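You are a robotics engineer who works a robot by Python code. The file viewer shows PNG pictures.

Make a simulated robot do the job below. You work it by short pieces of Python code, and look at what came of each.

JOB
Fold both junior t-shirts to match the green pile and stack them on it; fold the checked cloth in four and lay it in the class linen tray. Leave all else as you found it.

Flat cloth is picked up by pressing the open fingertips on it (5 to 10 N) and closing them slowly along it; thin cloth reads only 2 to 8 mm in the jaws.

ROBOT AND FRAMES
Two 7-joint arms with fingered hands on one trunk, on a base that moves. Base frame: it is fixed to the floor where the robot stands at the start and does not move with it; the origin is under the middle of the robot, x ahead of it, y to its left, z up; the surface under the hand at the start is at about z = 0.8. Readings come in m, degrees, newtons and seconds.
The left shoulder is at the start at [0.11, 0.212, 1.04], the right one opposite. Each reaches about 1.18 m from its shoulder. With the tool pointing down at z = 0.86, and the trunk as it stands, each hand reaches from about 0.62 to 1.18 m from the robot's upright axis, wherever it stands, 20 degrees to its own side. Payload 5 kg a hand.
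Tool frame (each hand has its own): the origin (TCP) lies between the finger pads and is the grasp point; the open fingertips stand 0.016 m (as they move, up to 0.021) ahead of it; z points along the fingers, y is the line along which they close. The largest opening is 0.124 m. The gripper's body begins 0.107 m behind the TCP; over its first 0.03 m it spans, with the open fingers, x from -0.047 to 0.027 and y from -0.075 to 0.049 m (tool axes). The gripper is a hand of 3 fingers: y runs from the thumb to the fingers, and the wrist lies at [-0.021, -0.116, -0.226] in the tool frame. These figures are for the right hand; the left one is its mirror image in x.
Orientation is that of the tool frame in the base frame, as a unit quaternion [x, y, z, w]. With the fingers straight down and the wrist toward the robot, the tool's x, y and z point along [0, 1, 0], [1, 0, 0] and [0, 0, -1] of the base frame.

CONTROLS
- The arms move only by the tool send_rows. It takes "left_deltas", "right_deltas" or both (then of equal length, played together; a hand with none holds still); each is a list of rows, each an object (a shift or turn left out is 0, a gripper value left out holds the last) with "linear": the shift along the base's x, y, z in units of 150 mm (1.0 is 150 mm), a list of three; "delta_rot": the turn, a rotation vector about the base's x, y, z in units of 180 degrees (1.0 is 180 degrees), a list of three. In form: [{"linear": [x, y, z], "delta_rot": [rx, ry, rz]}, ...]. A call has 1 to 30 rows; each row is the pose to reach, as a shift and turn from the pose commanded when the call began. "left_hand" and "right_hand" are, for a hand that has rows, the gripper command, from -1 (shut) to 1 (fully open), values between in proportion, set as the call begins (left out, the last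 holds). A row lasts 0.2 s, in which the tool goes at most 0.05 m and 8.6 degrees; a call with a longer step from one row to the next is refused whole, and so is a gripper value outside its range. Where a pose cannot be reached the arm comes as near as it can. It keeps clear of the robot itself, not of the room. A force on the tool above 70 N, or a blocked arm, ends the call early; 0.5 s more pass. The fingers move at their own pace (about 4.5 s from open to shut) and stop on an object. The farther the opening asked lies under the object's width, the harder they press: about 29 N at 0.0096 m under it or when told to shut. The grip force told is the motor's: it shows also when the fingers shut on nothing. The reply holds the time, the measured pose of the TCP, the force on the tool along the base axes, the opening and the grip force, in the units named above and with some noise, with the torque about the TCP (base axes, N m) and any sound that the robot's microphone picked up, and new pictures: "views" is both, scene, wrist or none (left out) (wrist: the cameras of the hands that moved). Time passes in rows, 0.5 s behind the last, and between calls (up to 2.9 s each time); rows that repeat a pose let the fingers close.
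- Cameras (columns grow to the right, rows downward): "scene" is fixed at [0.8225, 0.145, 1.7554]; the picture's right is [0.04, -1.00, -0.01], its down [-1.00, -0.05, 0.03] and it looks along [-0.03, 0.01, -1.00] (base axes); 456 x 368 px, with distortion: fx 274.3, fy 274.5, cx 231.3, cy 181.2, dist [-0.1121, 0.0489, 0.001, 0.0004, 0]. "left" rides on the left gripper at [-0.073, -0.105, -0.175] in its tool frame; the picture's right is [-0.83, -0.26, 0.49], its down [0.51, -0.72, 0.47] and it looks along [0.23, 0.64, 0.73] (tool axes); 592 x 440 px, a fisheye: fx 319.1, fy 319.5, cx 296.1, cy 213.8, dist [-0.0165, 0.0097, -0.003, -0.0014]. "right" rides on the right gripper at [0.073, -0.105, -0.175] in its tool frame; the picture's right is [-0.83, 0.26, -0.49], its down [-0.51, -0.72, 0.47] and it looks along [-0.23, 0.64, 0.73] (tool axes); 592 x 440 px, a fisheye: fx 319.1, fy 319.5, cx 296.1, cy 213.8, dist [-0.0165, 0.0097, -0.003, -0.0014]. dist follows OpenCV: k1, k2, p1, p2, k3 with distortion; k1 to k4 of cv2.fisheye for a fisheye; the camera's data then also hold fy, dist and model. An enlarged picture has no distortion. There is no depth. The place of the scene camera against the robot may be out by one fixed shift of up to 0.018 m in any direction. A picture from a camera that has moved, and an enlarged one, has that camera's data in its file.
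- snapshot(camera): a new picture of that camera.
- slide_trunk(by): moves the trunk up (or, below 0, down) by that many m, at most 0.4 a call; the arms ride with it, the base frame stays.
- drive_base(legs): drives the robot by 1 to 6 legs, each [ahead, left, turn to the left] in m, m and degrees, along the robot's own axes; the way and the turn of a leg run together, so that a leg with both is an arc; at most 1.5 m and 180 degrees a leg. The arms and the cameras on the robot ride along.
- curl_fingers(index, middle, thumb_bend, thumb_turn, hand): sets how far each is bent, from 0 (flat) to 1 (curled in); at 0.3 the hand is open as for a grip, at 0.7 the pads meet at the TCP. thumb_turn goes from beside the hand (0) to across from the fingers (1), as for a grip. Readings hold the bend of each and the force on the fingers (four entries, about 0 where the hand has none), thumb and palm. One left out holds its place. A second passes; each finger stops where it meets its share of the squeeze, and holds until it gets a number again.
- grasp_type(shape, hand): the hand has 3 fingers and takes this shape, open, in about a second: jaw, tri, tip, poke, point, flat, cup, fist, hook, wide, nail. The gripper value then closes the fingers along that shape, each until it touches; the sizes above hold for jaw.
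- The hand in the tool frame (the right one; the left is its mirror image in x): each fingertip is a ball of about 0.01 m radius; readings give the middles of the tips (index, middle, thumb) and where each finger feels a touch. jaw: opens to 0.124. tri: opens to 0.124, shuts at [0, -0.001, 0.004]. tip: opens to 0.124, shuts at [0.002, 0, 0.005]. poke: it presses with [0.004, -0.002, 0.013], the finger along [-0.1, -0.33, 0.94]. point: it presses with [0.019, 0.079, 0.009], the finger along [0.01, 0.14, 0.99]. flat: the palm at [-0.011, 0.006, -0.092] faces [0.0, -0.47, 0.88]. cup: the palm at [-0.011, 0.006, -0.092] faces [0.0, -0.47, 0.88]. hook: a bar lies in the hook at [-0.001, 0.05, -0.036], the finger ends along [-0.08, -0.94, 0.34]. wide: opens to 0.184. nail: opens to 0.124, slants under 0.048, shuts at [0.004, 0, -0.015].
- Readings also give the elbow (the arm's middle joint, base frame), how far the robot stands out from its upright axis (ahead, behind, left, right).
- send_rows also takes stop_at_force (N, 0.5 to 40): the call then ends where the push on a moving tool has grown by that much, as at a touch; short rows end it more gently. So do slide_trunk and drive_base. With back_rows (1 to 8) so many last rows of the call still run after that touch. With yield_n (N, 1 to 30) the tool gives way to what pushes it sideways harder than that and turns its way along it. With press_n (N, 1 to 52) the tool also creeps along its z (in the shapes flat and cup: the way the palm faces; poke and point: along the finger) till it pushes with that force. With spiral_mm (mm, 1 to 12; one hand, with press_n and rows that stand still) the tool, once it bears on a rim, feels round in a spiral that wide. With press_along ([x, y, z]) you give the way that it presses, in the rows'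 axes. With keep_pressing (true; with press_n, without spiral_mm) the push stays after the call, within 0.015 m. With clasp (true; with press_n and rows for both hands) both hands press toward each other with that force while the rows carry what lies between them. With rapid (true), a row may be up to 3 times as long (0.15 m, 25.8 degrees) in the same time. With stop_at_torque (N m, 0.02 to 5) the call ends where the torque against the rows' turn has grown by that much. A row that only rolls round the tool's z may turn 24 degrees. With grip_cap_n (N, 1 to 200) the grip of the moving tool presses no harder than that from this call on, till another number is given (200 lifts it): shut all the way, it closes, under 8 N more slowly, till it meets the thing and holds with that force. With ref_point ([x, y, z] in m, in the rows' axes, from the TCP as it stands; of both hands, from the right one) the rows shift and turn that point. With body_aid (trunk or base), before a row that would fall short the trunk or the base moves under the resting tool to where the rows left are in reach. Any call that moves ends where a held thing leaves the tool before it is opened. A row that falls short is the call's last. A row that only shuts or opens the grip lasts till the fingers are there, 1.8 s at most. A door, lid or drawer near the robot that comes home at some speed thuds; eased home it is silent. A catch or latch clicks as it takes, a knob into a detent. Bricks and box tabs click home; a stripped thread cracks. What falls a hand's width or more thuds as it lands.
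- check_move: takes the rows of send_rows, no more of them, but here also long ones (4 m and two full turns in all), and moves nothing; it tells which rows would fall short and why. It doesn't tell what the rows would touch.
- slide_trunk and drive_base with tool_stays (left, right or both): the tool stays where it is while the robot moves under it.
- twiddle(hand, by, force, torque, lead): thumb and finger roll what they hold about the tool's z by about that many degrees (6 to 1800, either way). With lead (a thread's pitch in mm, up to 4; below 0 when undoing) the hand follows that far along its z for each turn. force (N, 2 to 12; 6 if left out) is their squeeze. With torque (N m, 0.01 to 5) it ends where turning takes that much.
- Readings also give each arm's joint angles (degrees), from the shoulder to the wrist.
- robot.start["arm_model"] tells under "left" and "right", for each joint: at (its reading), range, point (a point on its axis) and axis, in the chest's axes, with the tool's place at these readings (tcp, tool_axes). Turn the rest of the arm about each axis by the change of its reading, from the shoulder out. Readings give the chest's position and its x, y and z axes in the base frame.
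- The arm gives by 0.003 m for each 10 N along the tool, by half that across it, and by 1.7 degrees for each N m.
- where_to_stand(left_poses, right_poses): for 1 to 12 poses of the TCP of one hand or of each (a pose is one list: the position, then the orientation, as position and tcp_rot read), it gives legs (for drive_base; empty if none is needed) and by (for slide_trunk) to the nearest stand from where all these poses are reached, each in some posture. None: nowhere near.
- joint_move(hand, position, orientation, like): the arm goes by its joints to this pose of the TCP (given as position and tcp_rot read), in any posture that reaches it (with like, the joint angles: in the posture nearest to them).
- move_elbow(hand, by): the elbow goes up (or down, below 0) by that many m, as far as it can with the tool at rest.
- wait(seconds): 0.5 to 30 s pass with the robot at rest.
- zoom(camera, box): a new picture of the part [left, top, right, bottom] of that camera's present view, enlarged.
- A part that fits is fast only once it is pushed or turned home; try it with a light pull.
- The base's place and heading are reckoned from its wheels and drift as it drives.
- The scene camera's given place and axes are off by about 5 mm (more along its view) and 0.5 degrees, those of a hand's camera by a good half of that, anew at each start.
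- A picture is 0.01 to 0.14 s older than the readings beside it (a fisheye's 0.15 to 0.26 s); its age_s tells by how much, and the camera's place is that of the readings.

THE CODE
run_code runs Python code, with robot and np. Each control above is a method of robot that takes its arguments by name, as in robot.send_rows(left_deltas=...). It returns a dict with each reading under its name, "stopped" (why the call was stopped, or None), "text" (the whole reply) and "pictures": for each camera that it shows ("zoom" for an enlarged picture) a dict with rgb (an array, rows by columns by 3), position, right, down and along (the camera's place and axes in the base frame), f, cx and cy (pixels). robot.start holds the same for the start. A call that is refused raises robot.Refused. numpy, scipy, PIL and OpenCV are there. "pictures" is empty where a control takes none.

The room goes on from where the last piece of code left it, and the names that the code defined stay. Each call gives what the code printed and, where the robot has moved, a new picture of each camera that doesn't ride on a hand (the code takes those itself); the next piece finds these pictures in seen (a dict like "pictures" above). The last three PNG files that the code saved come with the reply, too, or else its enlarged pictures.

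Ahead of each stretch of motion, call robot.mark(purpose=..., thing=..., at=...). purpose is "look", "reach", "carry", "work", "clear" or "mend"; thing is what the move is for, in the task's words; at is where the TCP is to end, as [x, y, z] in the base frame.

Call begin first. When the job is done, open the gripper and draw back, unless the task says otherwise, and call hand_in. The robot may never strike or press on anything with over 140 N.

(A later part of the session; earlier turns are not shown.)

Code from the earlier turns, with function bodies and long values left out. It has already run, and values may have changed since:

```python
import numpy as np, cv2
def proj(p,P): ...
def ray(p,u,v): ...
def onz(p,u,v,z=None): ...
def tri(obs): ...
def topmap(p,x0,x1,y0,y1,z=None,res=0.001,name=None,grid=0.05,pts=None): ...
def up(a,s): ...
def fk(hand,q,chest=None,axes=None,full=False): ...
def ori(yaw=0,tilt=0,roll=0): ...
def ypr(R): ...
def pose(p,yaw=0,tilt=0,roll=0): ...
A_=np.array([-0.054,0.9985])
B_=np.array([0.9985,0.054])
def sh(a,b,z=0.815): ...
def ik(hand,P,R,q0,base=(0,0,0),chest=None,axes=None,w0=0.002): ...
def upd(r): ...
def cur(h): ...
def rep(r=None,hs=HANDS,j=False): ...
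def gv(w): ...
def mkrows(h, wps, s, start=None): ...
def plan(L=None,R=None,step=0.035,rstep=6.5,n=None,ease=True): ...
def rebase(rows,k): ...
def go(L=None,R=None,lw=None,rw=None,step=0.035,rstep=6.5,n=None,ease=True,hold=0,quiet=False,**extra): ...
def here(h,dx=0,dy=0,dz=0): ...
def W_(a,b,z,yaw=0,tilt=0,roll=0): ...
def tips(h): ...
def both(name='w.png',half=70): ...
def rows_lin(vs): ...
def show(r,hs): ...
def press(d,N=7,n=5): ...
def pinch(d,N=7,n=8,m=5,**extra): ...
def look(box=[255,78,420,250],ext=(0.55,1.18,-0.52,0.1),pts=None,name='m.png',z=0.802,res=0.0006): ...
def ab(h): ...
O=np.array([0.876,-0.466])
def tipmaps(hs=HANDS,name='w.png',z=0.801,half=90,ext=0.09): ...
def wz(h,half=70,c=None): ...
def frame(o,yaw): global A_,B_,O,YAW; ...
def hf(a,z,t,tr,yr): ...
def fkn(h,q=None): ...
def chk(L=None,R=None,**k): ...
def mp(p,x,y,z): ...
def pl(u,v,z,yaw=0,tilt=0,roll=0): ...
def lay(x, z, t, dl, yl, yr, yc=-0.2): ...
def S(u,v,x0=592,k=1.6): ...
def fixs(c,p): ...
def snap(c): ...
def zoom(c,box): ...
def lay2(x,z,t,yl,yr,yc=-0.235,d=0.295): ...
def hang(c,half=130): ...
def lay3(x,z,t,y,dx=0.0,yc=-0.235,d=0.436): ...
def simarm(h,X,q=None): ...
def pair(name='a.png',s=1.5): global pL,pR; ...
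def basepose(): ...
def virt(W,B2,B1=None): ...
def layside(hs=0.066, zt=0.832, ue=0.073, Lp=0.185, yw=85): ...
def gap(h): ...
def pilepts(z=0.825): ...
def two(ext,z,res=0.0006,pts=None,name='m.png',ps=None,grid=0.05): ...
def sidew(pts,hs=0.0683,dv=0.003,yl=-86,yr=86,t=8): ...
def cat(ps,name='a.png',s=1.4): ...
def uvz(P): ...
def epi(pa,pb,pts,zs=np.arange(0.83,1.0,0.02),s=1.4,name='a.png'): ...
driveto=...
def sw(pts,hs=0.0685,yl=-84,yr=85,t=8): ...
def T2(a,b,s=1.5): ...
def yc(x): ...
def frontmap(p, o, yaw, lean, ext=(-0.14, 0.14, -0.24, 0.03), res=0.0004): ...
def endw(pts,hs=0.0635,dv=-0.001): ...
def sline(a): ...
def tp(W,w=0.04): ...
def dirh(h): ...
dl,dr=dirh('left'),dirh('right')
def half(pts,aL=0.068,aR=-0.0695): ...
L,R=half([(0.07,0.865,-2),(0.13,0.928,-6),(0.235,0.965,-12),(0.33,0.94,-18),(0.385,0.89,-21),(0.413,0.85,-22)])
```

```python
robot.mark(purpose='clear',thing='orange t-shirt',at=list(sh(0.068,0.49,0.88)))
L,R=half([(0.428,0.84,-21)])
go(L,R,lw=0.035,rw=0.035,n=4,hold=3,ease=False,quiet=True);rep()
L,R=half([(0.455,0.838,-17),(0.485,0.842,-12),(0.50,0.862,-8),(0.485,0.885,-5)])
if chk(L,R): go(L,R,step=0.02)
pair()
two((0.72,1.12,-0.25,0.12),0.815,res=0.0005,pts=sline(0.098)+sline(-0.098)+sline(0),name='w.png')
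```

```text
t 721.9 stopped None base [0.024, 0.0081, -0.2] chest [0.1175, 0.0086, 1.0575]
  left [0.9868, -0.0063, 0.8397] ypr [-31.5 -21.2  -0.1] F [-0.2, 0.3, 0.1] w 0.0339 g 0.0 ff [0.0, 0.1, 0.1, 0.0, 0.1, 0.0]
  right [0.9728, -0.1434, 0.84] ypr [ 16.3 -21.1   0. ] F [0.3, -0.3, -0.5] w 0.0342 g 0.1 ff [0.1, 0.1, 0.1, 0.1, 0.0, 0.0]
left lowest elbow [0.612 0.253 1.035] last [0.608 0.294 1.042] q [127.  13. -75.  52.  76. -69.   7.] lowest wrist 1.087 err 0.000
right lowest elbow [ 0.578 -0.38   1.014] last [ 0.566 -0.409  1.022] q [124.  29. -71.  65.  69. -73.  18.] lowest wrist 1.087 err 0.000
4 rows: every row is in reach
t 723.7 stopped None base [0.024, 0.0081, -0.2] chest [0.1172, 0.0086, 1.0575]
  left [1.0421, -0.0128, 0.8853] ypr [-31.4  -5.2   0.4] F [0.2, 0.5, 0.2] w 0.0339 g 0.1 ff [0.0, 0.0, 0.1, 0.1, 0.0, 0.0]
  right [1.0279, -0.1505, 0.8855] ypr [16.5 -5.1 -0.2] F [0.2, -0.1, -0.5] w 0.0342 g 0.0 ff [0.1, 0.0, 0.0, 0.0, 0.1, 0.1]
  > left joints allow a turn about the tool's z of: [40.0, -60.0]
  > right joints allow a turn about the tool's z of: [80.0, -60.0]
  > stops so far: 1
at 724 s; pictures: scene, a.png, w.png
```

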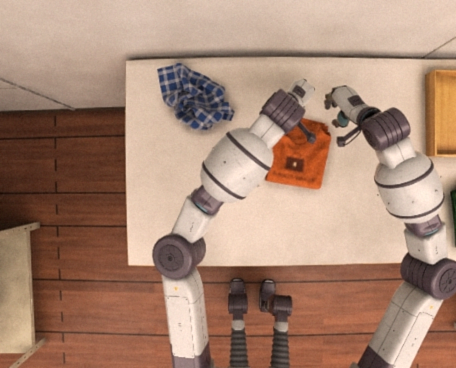

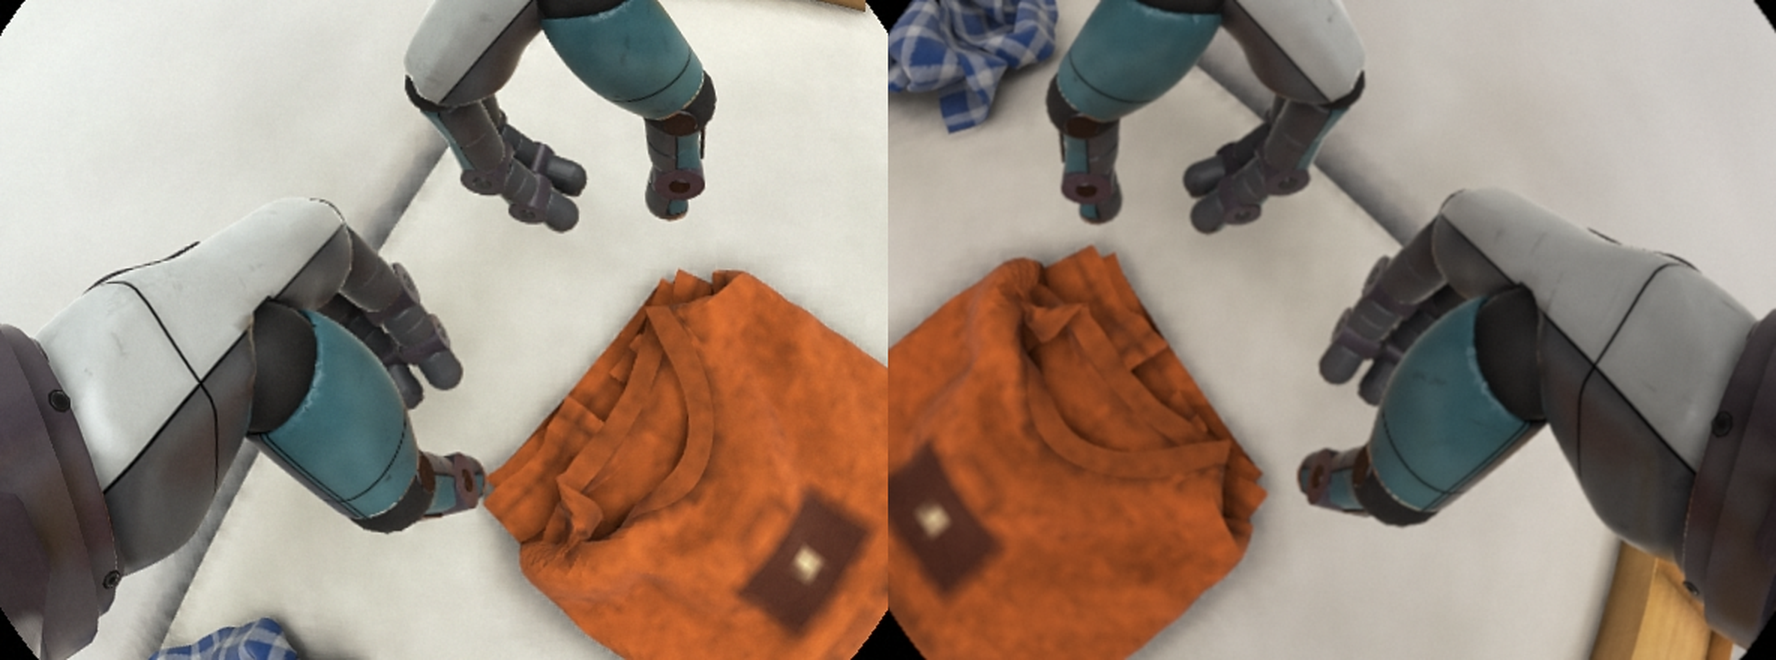

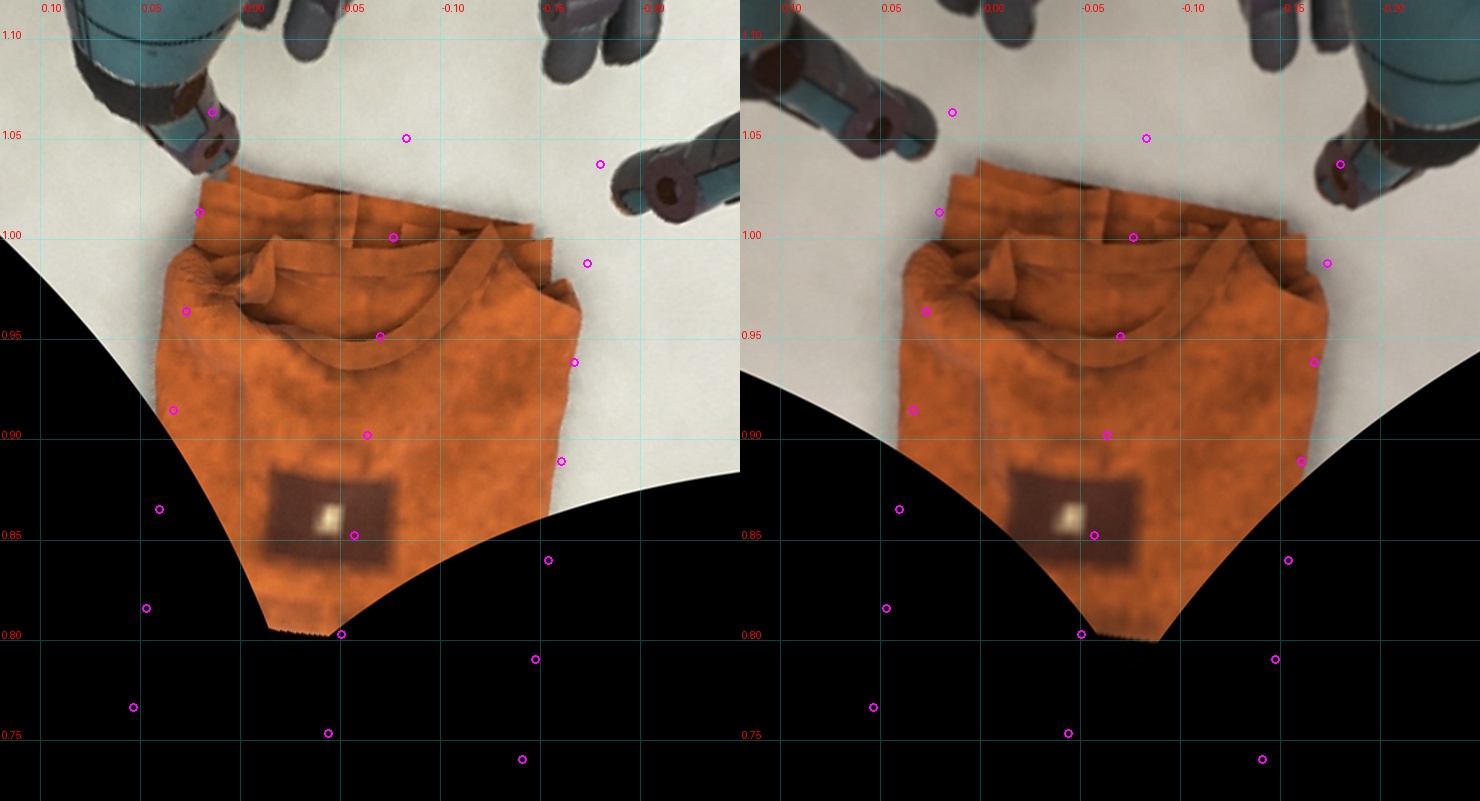

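```python
def toab(P): return np.array([(P[:2]-O)@A_,(P[:2]-O)@B_,P[2]]).round(4)
for l,r in [((681,269),(1262,473)),((487,477),(1092,246)),((647,306),(1229,440)),((808,565),(932,520))]:
    t=T2(l,r);print(t, toab(np.array(t[0] if isinstance(t,tuple) else t)))
Lg=W_(0.066,0.442,0.852,-18,-4,0);Rg=W_(-0.06,0.439,0.852,18,-4,0)
Lm=W_(0.067,0.455,0.882,-20,-4,0);Rm=W_(-0.063,0.452,0.882,20,-4,0)
if chk([Lm,Lg],[Rm,Rg]):
    robot.mark(purpose='reach',thing='folded orange t-shirt',at=list(Lg[:3]))
    go([Lm,Lg],[Rm,Rg],lw=0.07,rw=0.07,n=7)
pair()
two((0.85,1.1,-0.22,0.08),0.806,res=0.0004,pts=list(tips('left'))+list(tips('right')),name='w.png')
```

```text
(array([ 0.998, -0.148,  0.834]), np.float64(4.7)) [-0.0711  0.4562  0.834 ]
(array([1.023e+00, 1.000e-03, 8.420e-01]), np.float64(2.3)) [0.0799 0.4615 0.842 ]
(array([ 1.01 , -0.127,  0.814]), np.float64(1.4)) [-0.0487  0.4653  0.814 ]
(array([ 0.859, -0.044,  0.811]), np.float64(0.4)) [0.0139 0.3048 0.811 ]
left lowest elbow [0.596 0.346 1.023] last [0.596 0.346 1.023] q [125.  20. -78.  67.  70. -68.  23.] lowest wrist 1.085 err 0.000
right lowest elbow [ 0.546 -0.443  1.002] last [ 0.546 -0.443  1.002] q [121.  34. -73.  79.  64. -74.  33.] lowest wrist 1.085 err 0.000
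3 rows: every row is in reach
t 725.4 stopped None base [0.024, 0.0082, -0.2] chest [0.1174, 0.0089, 1.0577]
  left [1.0019, -0.0106, 0.8515] ypr [-25.8  -3.8  -0.3] F [-0.1, 0.6, 0.5] w 0.0678 g 0.1 ff [0.0, 0.0, 0.0, 0.1, 0.0, 0.1]
  right [0.983, -0.1347, 0.8512] ypr [10.4 -4.   0.2] F [0.2, -0.2, -0.3] w 0.0677 g 0.1 ff [0.0, 0.0, 0.0, 0.1, 0.1, 0.0]
  > left joints allow a turn about the tool's z of: [60.0, -40.0]
  > right joints allow a turn about the tool's z of: [40.0, -90.0]
  > stops so far: 1
at 725 s; pictures: scene, a.png, w.png
```

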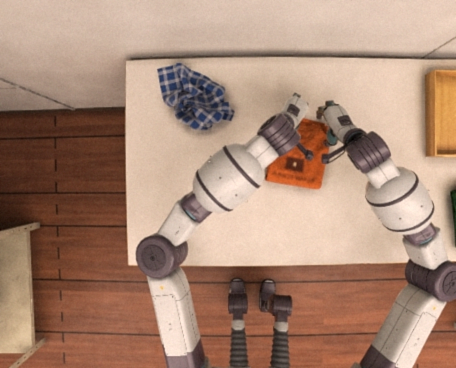

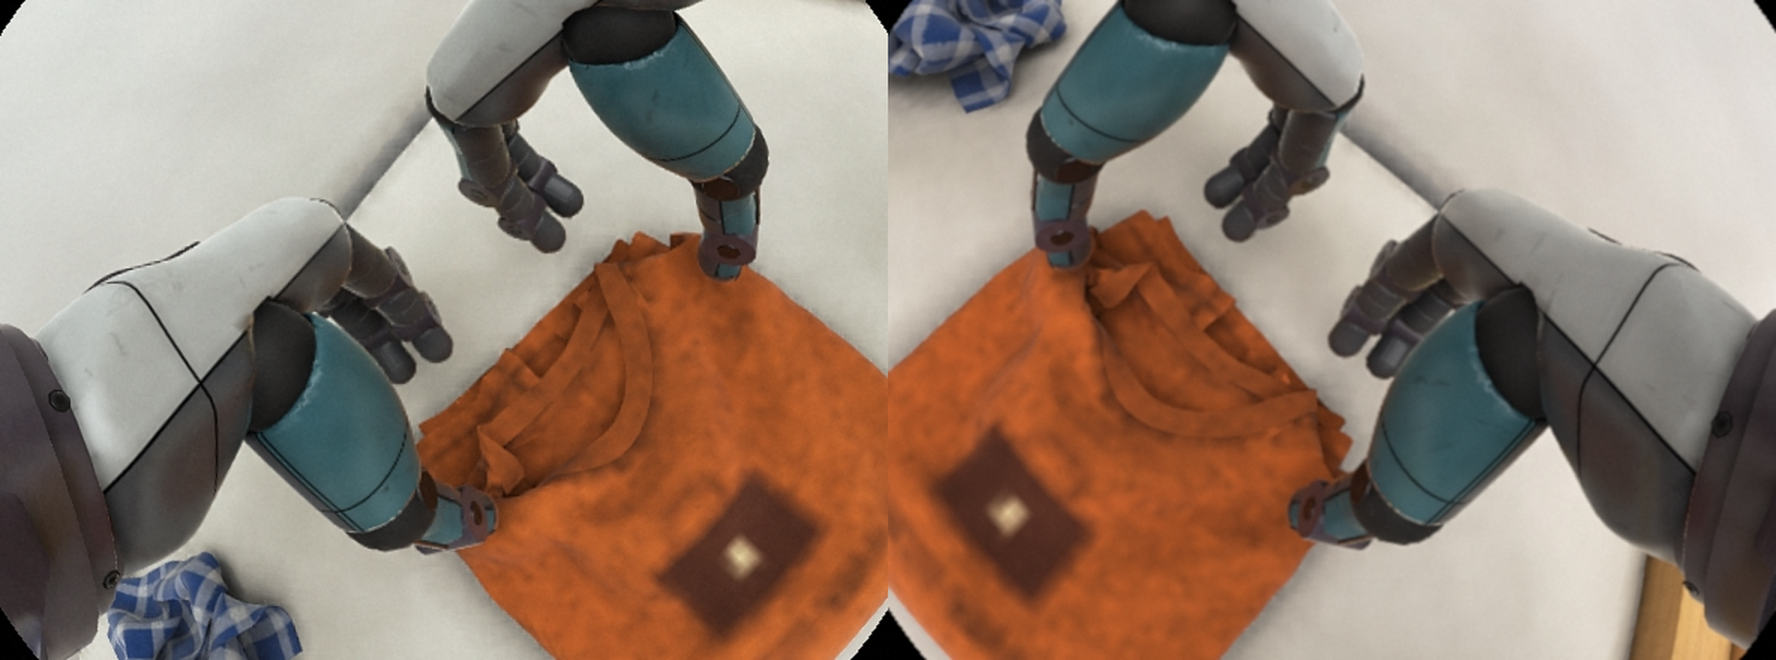

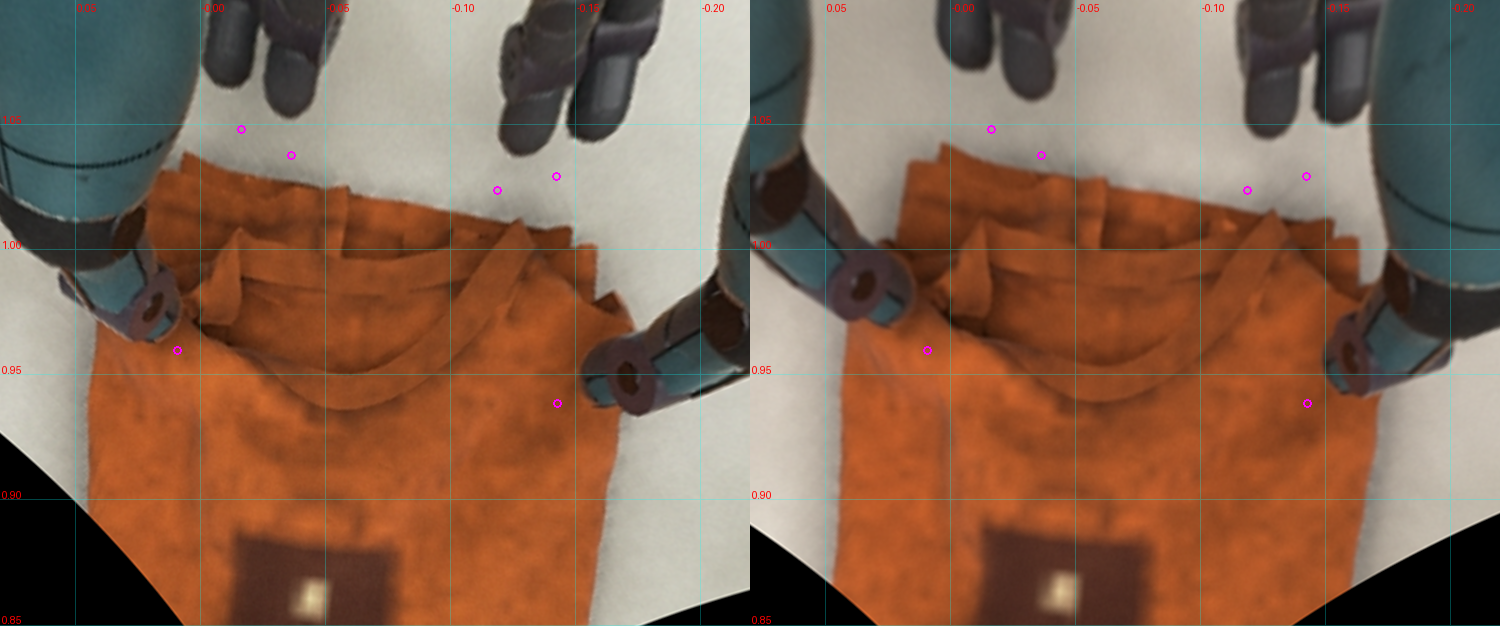

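```python
go([W_(0.067,0.438,0.822,-18,-4,0)],[W_(-0.06,0.440,0.822,18,-4,0)],lw=0.077,n=4,quiet=True)
press({'left':[0,0,0],'right':[0,0,0]},7,5)
print(tips('left'),tips('right'),ab('left'),ab('right'))
pair('w.png')
aL,bL,zL=ab('left');aR,bR,zR=ab('right')
go([W_(aL+0.0005,bL-0.035,zL,-22,-13,0)],[W_(aR-0.0005,bR-0.032,zR,22,-13,0)],lw=0,rw=0,n=9,ease=False,hold=5,press_n=6,grip_cap_n=18)
print(gap('left'),gap('right'),ab('left'),ab('right'))
pair()
```

```text
t 728.5 stopped None base [0.024, 0.0081, -0.2] chest [0.116, 0.0088, 1.0575]
  left [0.9976, -0.0087, 0.815] ypr [-25.3  -3.9   0.1] F [1.1, 0.5, 6.1] w 0.0775 g 0.1 ff [1.7, 1.5, 0.0, 0.0, 0.1, 0.0]
  right [0.9823, -0.1348, 0.8145] ypr [10.5 -3.6  0.2] F [0.7, -0.6, 5.9] w 0.0697 g 0.0 ff [4.0, 0.0, 0.1, 0.0, 0.1, 0.1]
  > stops so far: 1
[[ 1.03636966 -0.03604206  0.80642298]
 [ 1.04727427 -0.01465114  0.80693087]
 [ 0.95331949  0.01230825  0.81499195]] [[ 1.02458402 -0.11903189  0.80744319]
 [ 1.0288415  -0.14254562  0.80597745]
 [ 0.93634423 -0.14349835  0.8148102 ]] [0.06699133 0.4375996  0.815     ] [-0.06002692  0.43888985  0.8145    ]
t 731.9 stopped None base [0.024, 0.0081, -0.2] chest [0.1167, 0.0087, 1.0573]
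  left [0.9631, -0.0047, 0.8167] ypr [-29.6 -12.8  -0.3] F [1.5, -0.9, 4.1] w 0.005 g 0.1 ff [1.6, 0.0, 0.0, 0.0, 0.0, 0.0]
  right [0.9513, -0.1307, 0.8158] ypr [ 14.5 -13.4   0.1] F [1.2, 0.7, 2.2] w 0.001 g 0.0 ff [0.8, 0.0, 0.0, 0.0, 0.0, 0.0]
  > left joints allow a turn about the tool's z of: [60.0, -30.0]
  > right joints allow a turn about the tool's z of: [30.0, -90.0]
  > stops so far: 1
[0.0385 0.0249] [0.0349 0.0248] [0.06645396 0.40287265 0.8167    ] [-0.06000831  0.4076199   0.8158    ]
at 733 s; pictures: scene, w.png, a.png
```

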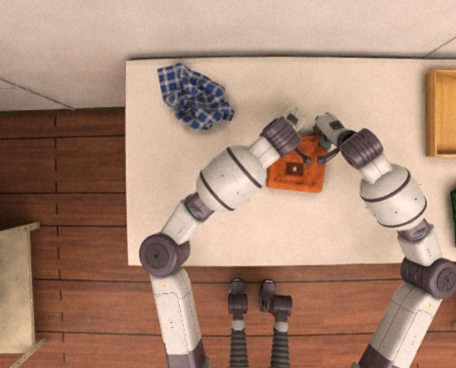

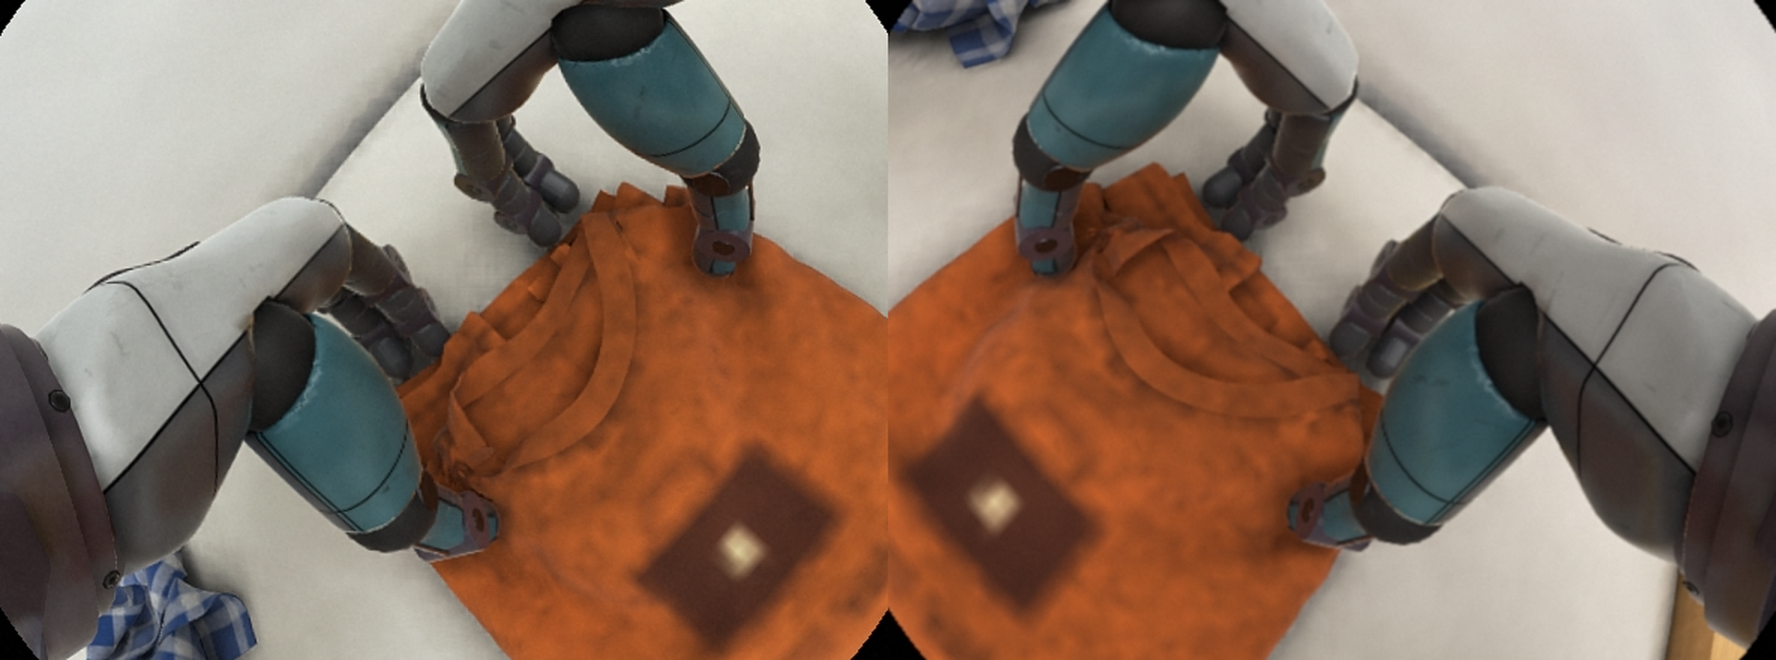

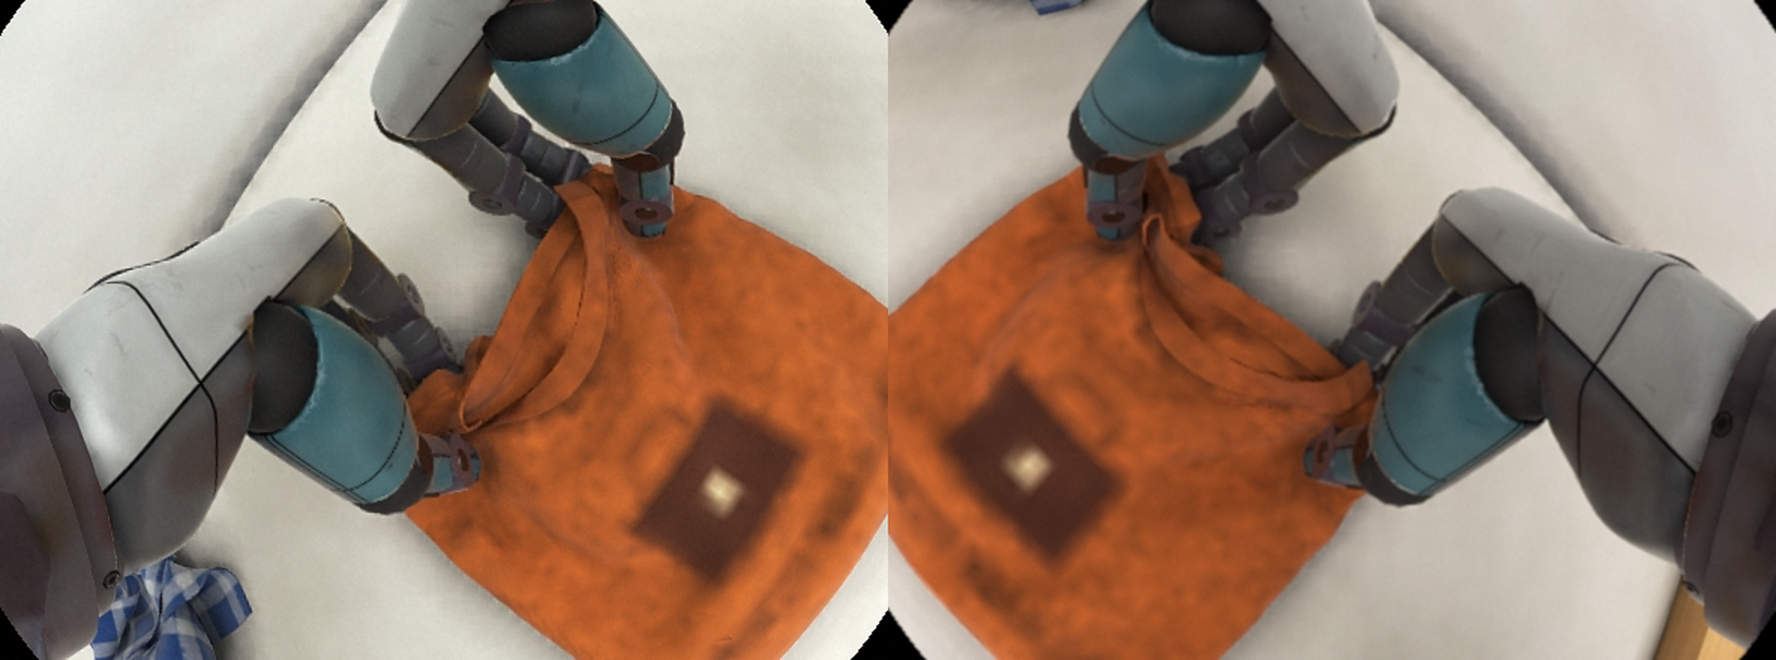

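```python
r=upd(robot.wait(seconds=0.5));show(r,['left','right'])
print(gap('left'),gap('right'))
a=zoom('left',[250,60,520,330]);b=zoom('right',[72,60,342,330])
cat([a,b],'w.png',1.4)
Z=look(box=[205,85,385,270], ext=(0.7,1.14,-0.28,0.16),pts=sline(0.098)+sline(-0.098)+sline(0),name='m.png',res=0.0006)
```

```text
t 733.8 stopped None base [0.024, 0.0081, -0.2] chest [0.1166, 0.0087, 1.0574]
  left [0.9628, -0.0046, 0.8159] ypr [-29.4 -13.1  -0.3] F [-0.1, -1.3, 3.3] w 0.0 g 17.4 ff [0.0, 0.0, 0.0, 0.0, 0.0, 0.1]
  right [0.9507, -0.1302, 0.8158] ypr [ 14.6 -13.6   0.1] F [-0.4, 1.6, 3.0] w 0.0 g 17.6 ff [0.1, 0.0, 0.0, 0.1, 0.1, 0.0]
  > stops so far: 1
[0.0271 0.0248] [0.0266 0.0233]
at 734 s; pictures: scene, w.png, m.png
```

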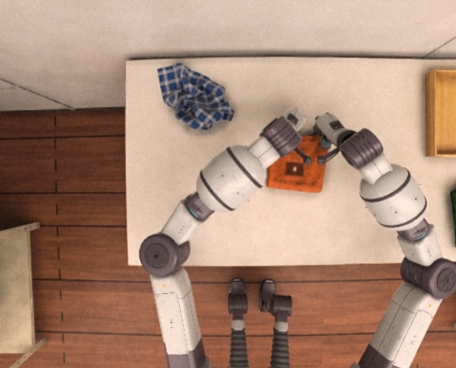

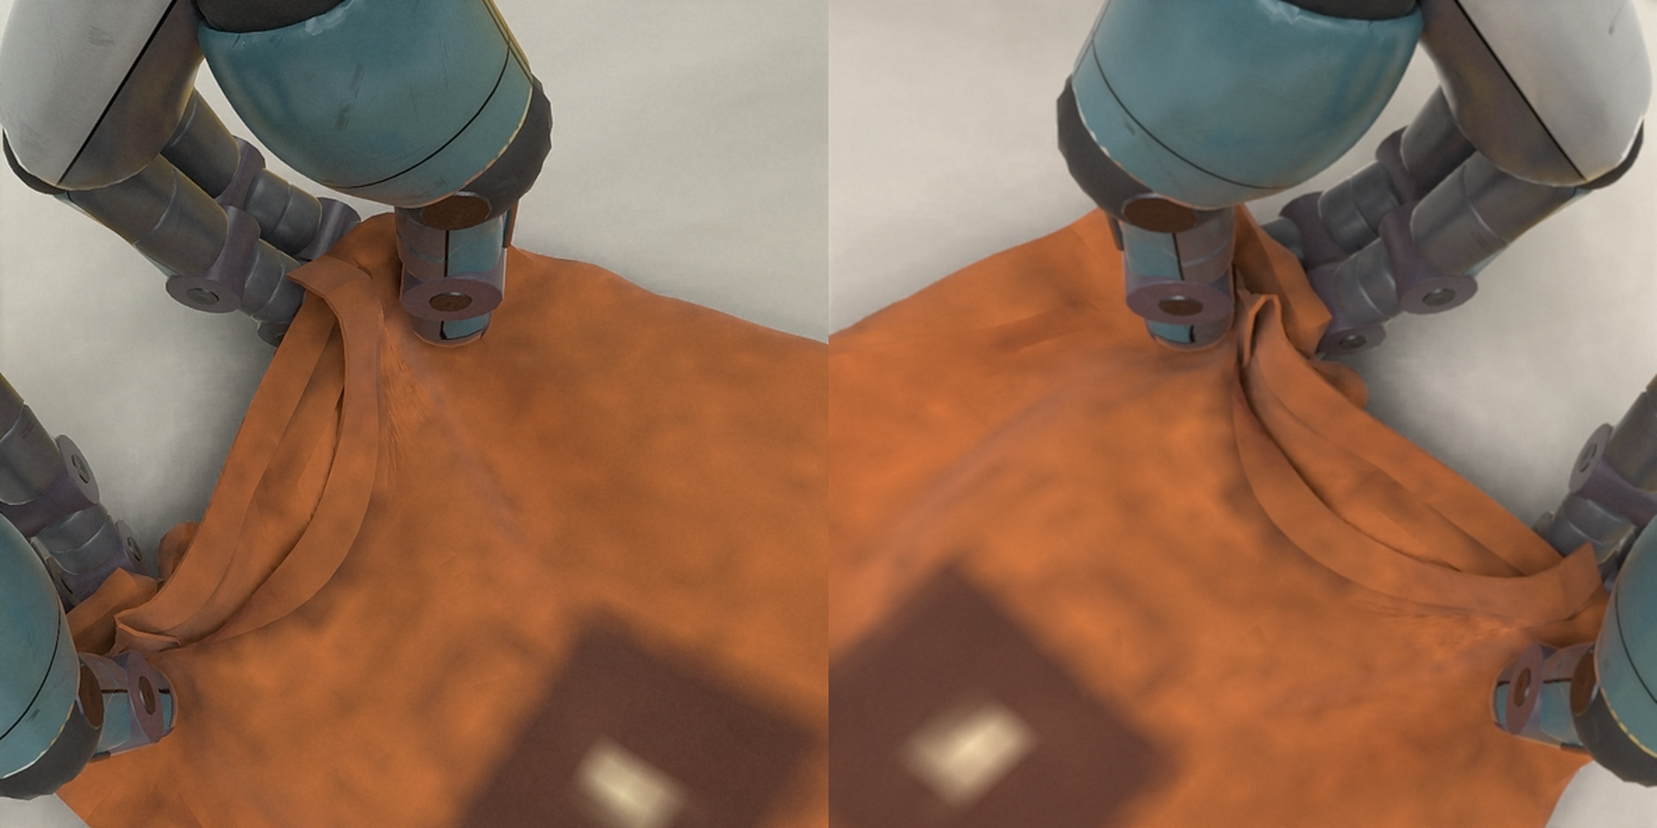

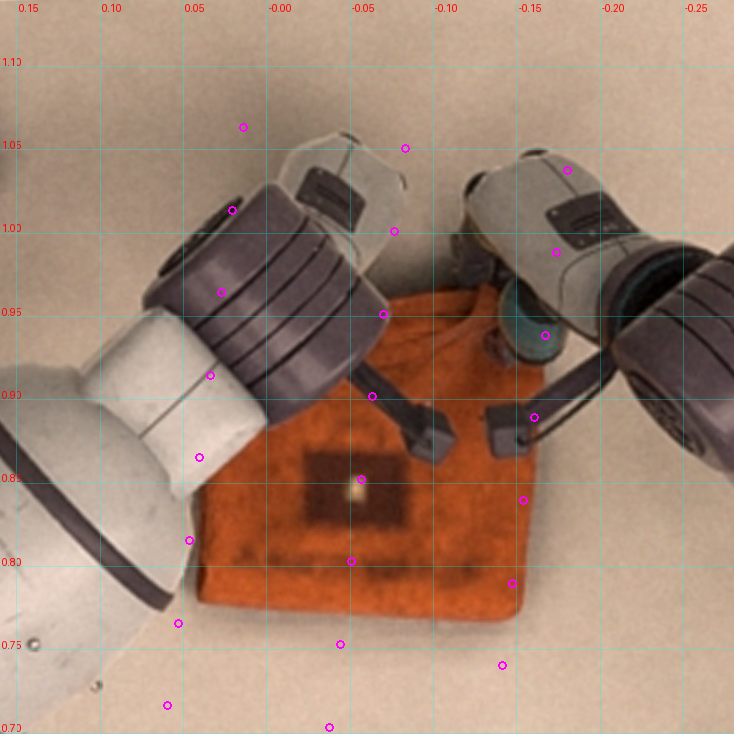

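```python
def lift(pts,aL=0.0665,aR=-0.06):
    return [W_(aL,b-0.002,z,-22,t,0) for b,z,t in pts],[W_(aR,b+0.002,z,22,t,0) for b,z,t in pts]
L,R=lift([(0.395,0.86,-10),(0.36,0.925,-3),(0.305,0.985,6),(0.27,1.04,14),(0.262,1.105,20)])
if chk(L,R):
    robot.mark(purpose='carry',thing='folded orange t-shirt',at=list(pl(0.07,0,0.888)[:3]))
    go(L,R,step=0.022)
print(gap('left'),gap('right'))
pair()
```

```text
left lowest elbow [0.595 0.347 1.014] last [0.523 0.497 1.088] q [132.  39. -66. 109.  65. -71.  42.] lowest wrist 1.073 err 0.000
right lowest elbow [ 0.549 -0.435  0.995] last [ 0.474 -0.538  1.073] q [130.  48. -61. 115.  60. -80.  49.] lowest wrist 1.074 err 0.000
12 rows: every row is in reach
t 738.2 stopped None base [0.024, 0.0081, -0.2] chest [0.1171, 0.0087, 1.0569]
  left [0.8211, 0.0151, 1.103] ypr [-29.4  20.    0. ] F [0.4, -0.7, -0.5] w 0.0 g 18.3 ff [0.1, 0.1, 0.0, 0.0, 0.0, 0.0]
  right [0.8089, -0.1136, 1.1025] ypr [14.5 20.1 -0.5] F [-0.1, 0.9, -0.5] w 0.0 g 17.7 ff [0.1, 0.0, 0.0, 0.0, 0.0, 0.0]
  > left joints allow a turn about the tool's z of: [200.0, -140.0]
  > right joints allow a turn about the tool's z of: [130.0, -210.0]
  > stops so far: 1
[0.0251 0.0228] [0.0258 0.0237]
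at 739 s; pictures: scene, a.png
```

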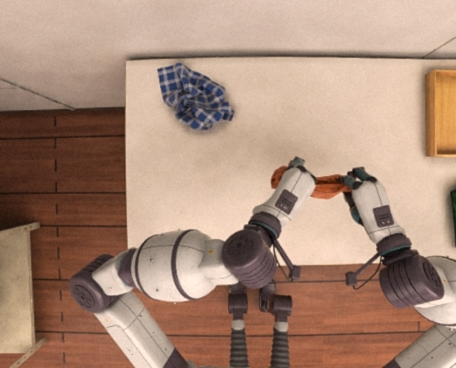

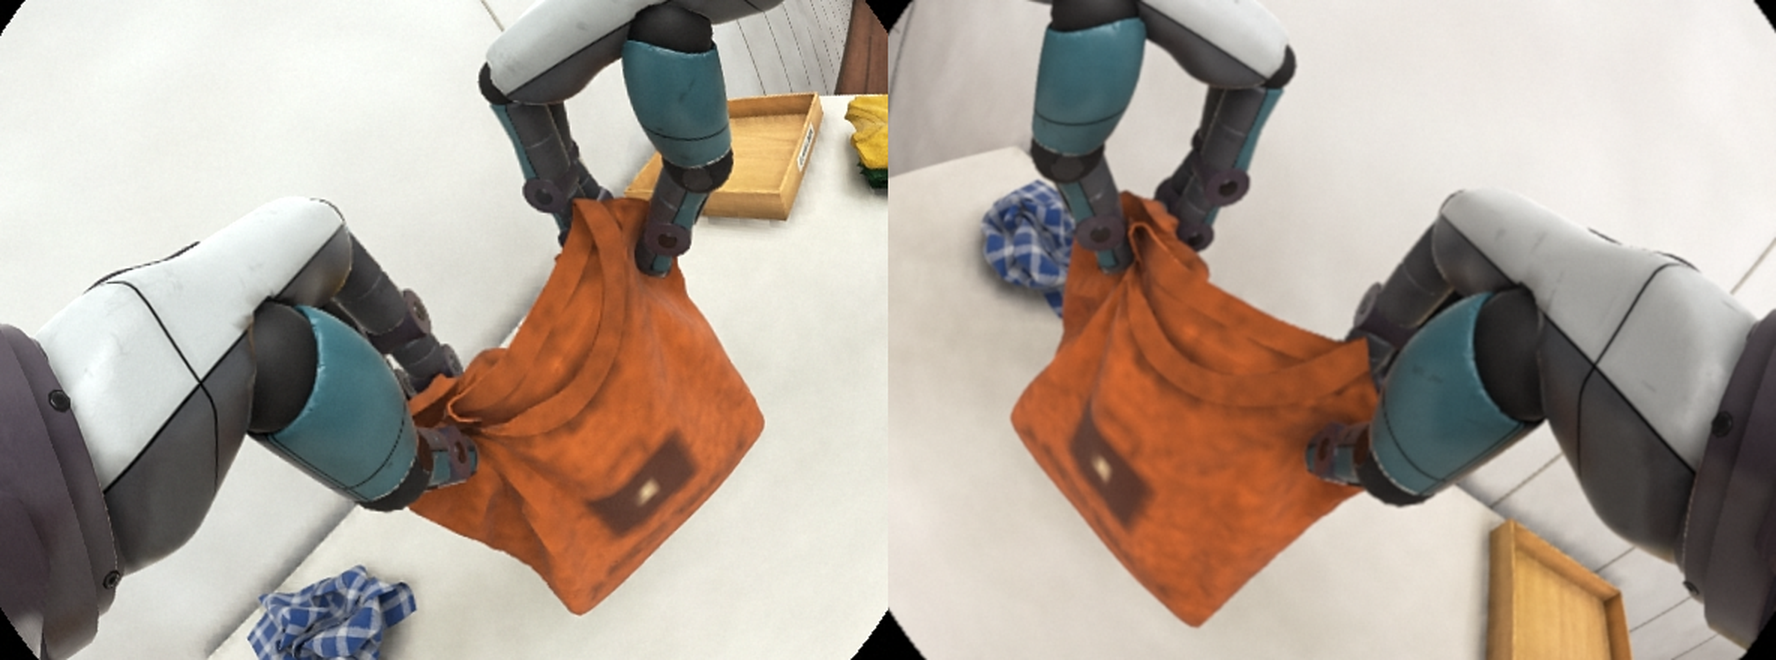

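```python
for l,r in [((580,613),(1011,420)),((765,425),(1195,627)),((648,490),(1102,467))]:
    t=T2(l,r);print(t, toab(t[0]))
print(ab('left'),ab('right'))
zmin=min(T2((580,613),(1011,420))[0][2],T2((765,425),(1195,627))[0][2]);print(zmin)
if zmin>0.895:
    driveto(-0.13,-0.58)
    print(gap('left'),gap('right'),basepose())
    pair()
```

```text
(array([0.787, 0.043, 0.938]), np.float64(0.3)) [0.0908 0.2221 0.938 ]
(array([ 0.768, -0.141,  0.916]), np.float64(0.8)) [-0.0941  0.2272  0.916 ]
(array([ 0.779, -0.035,  0.994]), np.float64(0.7)) [0.0124 0.2243 0.994 ]
[0.06754984 0.25950306 1.103     ] [-0.06164153  0.26420615  1.1025    ]
0.916
t 745.4 stopped None base [-0.1301, -0.5612, -1.0] chest [-0.0381, -0.5642, 1.057]
  left [0.6662, -0.5703, 1.1027] ypr [-30.3  20.    0.1] F [0.2, -0.5, -0.2] w 0.0 g 17.9 ff [0.0, 0.0, 0.1, 0.0, 0.1, 0.0]
  right [0.6516, -0.698, 1.1023] ypr [13.5 20.  -0.5] F [-0.1, 0.8, -0.3] w 0.0 g 17.8 ff [0.0, 0.1, 0.0, 0.0, 0.0, 0.0]
  > stops so far: 1
[0.85, 0.3, 0.58, 0.64]
[0.0251 0.0228] [0.0258 0.0237] [-0.1301 -0.5612 -1.    ]
at 746 s; pictures: scene, a.png
```

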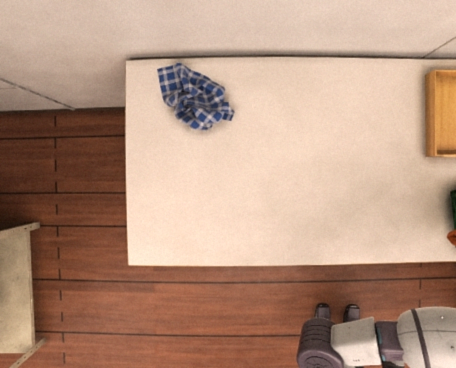

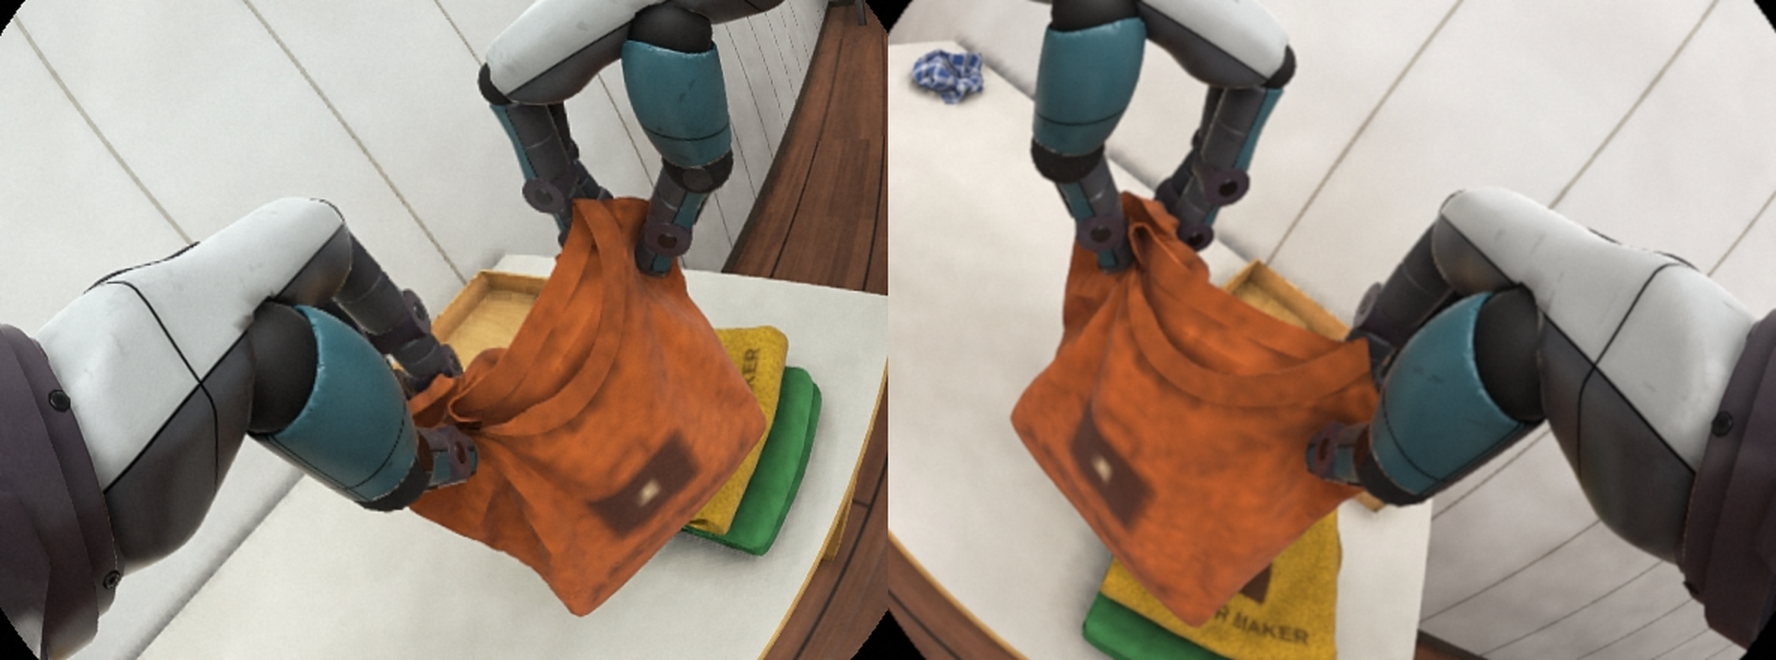

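```python
def uv(P): return np.round(uvz(P),4)
for nm,l,r in [('foldL',(580,613),(1011,420)),('foldR',(765,425),(1195,627)),('prTR',(676,434),(1152,490)),('prBR',(697,474),(1132,528)),('prBL',(622,540),(1070,452)),('prTL',(586,507),(1090,415)),('green near-left top',(768,543),(1086,622)),('yellow near-left',(726,531),(1100,590))]:
    t=T2(l,r);print(nm,t,uv(t[0]))
print(uv(cur('left')[0]),uv(cur('right')[0]))
two((0.53,0.9,-0.9,-0.55),0.84,res=0.0005,pts=pilepts(),name='w.png')
```

```text
foldL (array([ 0.633, -0.541,  0.938]), np.float64(0.2)) [-0.042  0.208  0.938]
foldR (array([ 0.61 , -0.726,  0.916]), np.float64(0.7)) [-0.102  0.031  0.916]
prTR (array([ 0.62 , -0.65 ,  1.011]), np.float64(1.6)) [-0.077  0.103  1.011]
prBR (array([ 0.619, -0.653,  0.962]), np.float64(2.1)) [-0.079  0.101  0.962]
prBL (array([ 0.633, -0.593,  0.962]), np.float64(1.0)) [-0.053  0.157  0.962]
prTL (array([ 0.647, -0.592,  0.994]), np.float64(0.9)) [-0.039  0.155  0.994]
green near-left top (array([ 0.578, -0.665,  0.857]), np.float64(2.7)) [-0.121  0.097  0.857]
yellow near-left (array([ 0.614, -0.66 ,  0.849]), np.float64(0.5)) [-0.085  0.095  0.849]
[-0.016  0.172  1.103] [-0.056  0.05   1.102]
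at 746 s; pictures: w.png
```

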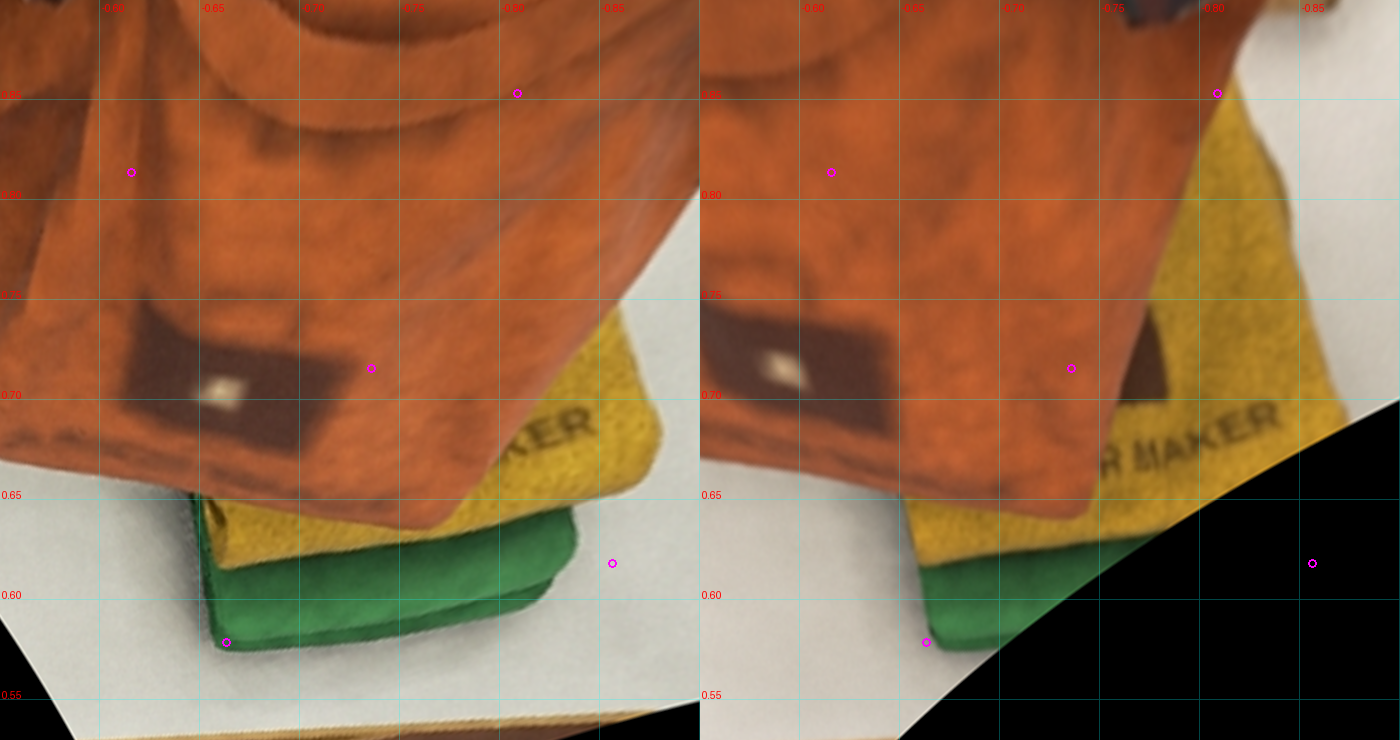

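```python
def endw2(pts,hs=0.0645,dv=0.0):
    return [pl(u-du,hs+dv,z-dz,-y,t,0) for u,z,y,t,dz,du in pts],[pl(u+du,-hs+dv,z+dz,y,t,0) for u,z,y,t,dz,du in pts]
L,R=endw2([(-0.07,1.085,22,19,0.007,0),(-0.07,1.058,22,18,0.01,0)])
ok=chk(L,R)
L2,R2=endw2([(-0.07,1.058,22,18,0.01,0),(-0.066,1.02,22,14,0.01,0),(-0.03,0.993,22,6,0.009,0.003),(0.015,0.955,22,-4,0.006,0.005),(0.048,0.915,22,-12,0.003,0.007),(0.063,0.888,22,-18,0,0.007)])
print(chk(L2,R2))
if ok:
    go(L,R,step=0.02)
    upd(robot.wait(seconds=0.5))
    pair()
    two((0.53,0.9,-0.9,-0.55),0.85,res=0.0005,pts=pilepts(),name='w.png')
```

```text
left lowest elbow [ 0.392 -0.11   1.097] last [ 0.435 -0.208  1.106] q [135.  23. -74. 110.  48. -91.  72.] lowest wrist 1.227 err 0.000
right lowest elbow [ 0.226 -1.184  1.036] last [ 0.226 -1.184  1.036] q [122.  61. -56. 107.  85. -64.  12.] lowest wrist 1.247 err 0.000
6 rows: every row is in reach
left lowest elbow [ 0.458 -0.29   1.046] last [ 0.458 -0.29   1.046] q [127.  13. -76.  70.  71. -89.  45.] lowest wrist 1.138 err 0.000
right lowest elbow [ 0.231 -1.181  1.029] last [ 0.389 -1.016  1.036] q [126.  33. -72.  66.  82. -85.  -2.] lowest wrist 1.138 err 0.000
13 rows: every row is in reach
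True
t 748.4 stopped None base [-0.1301, -0.5612, -1.0] chest [-0.0381, -0.5641, 1.057]
  left [0.6349, -0.6868, 1.0486] ypr [-10.7  18.1   0.1] F [-36.5, 5.8, -9.1] w 0.0 g 18.2 ff [0.1, 0.0, 0.0, 0.0, 0.0, 0.0]
  right [0.6607, -0.8131, 1.0679] ypr [33.7 18.1  0. ] F [-0.4, 1.0, -0.9] w 0.0 g 17.9 ff [0.0, 0.1, 0.0, 0.1, 0.1, 0.0]
  > left joints allow a turn about the tool's z of: [230.0, -110.0]
  > right joints allow a turn about the tool's z of: [160.0, -170.0]
  > stops so far: 1
at 750 s; pictures: scene, a.png, w.png
```

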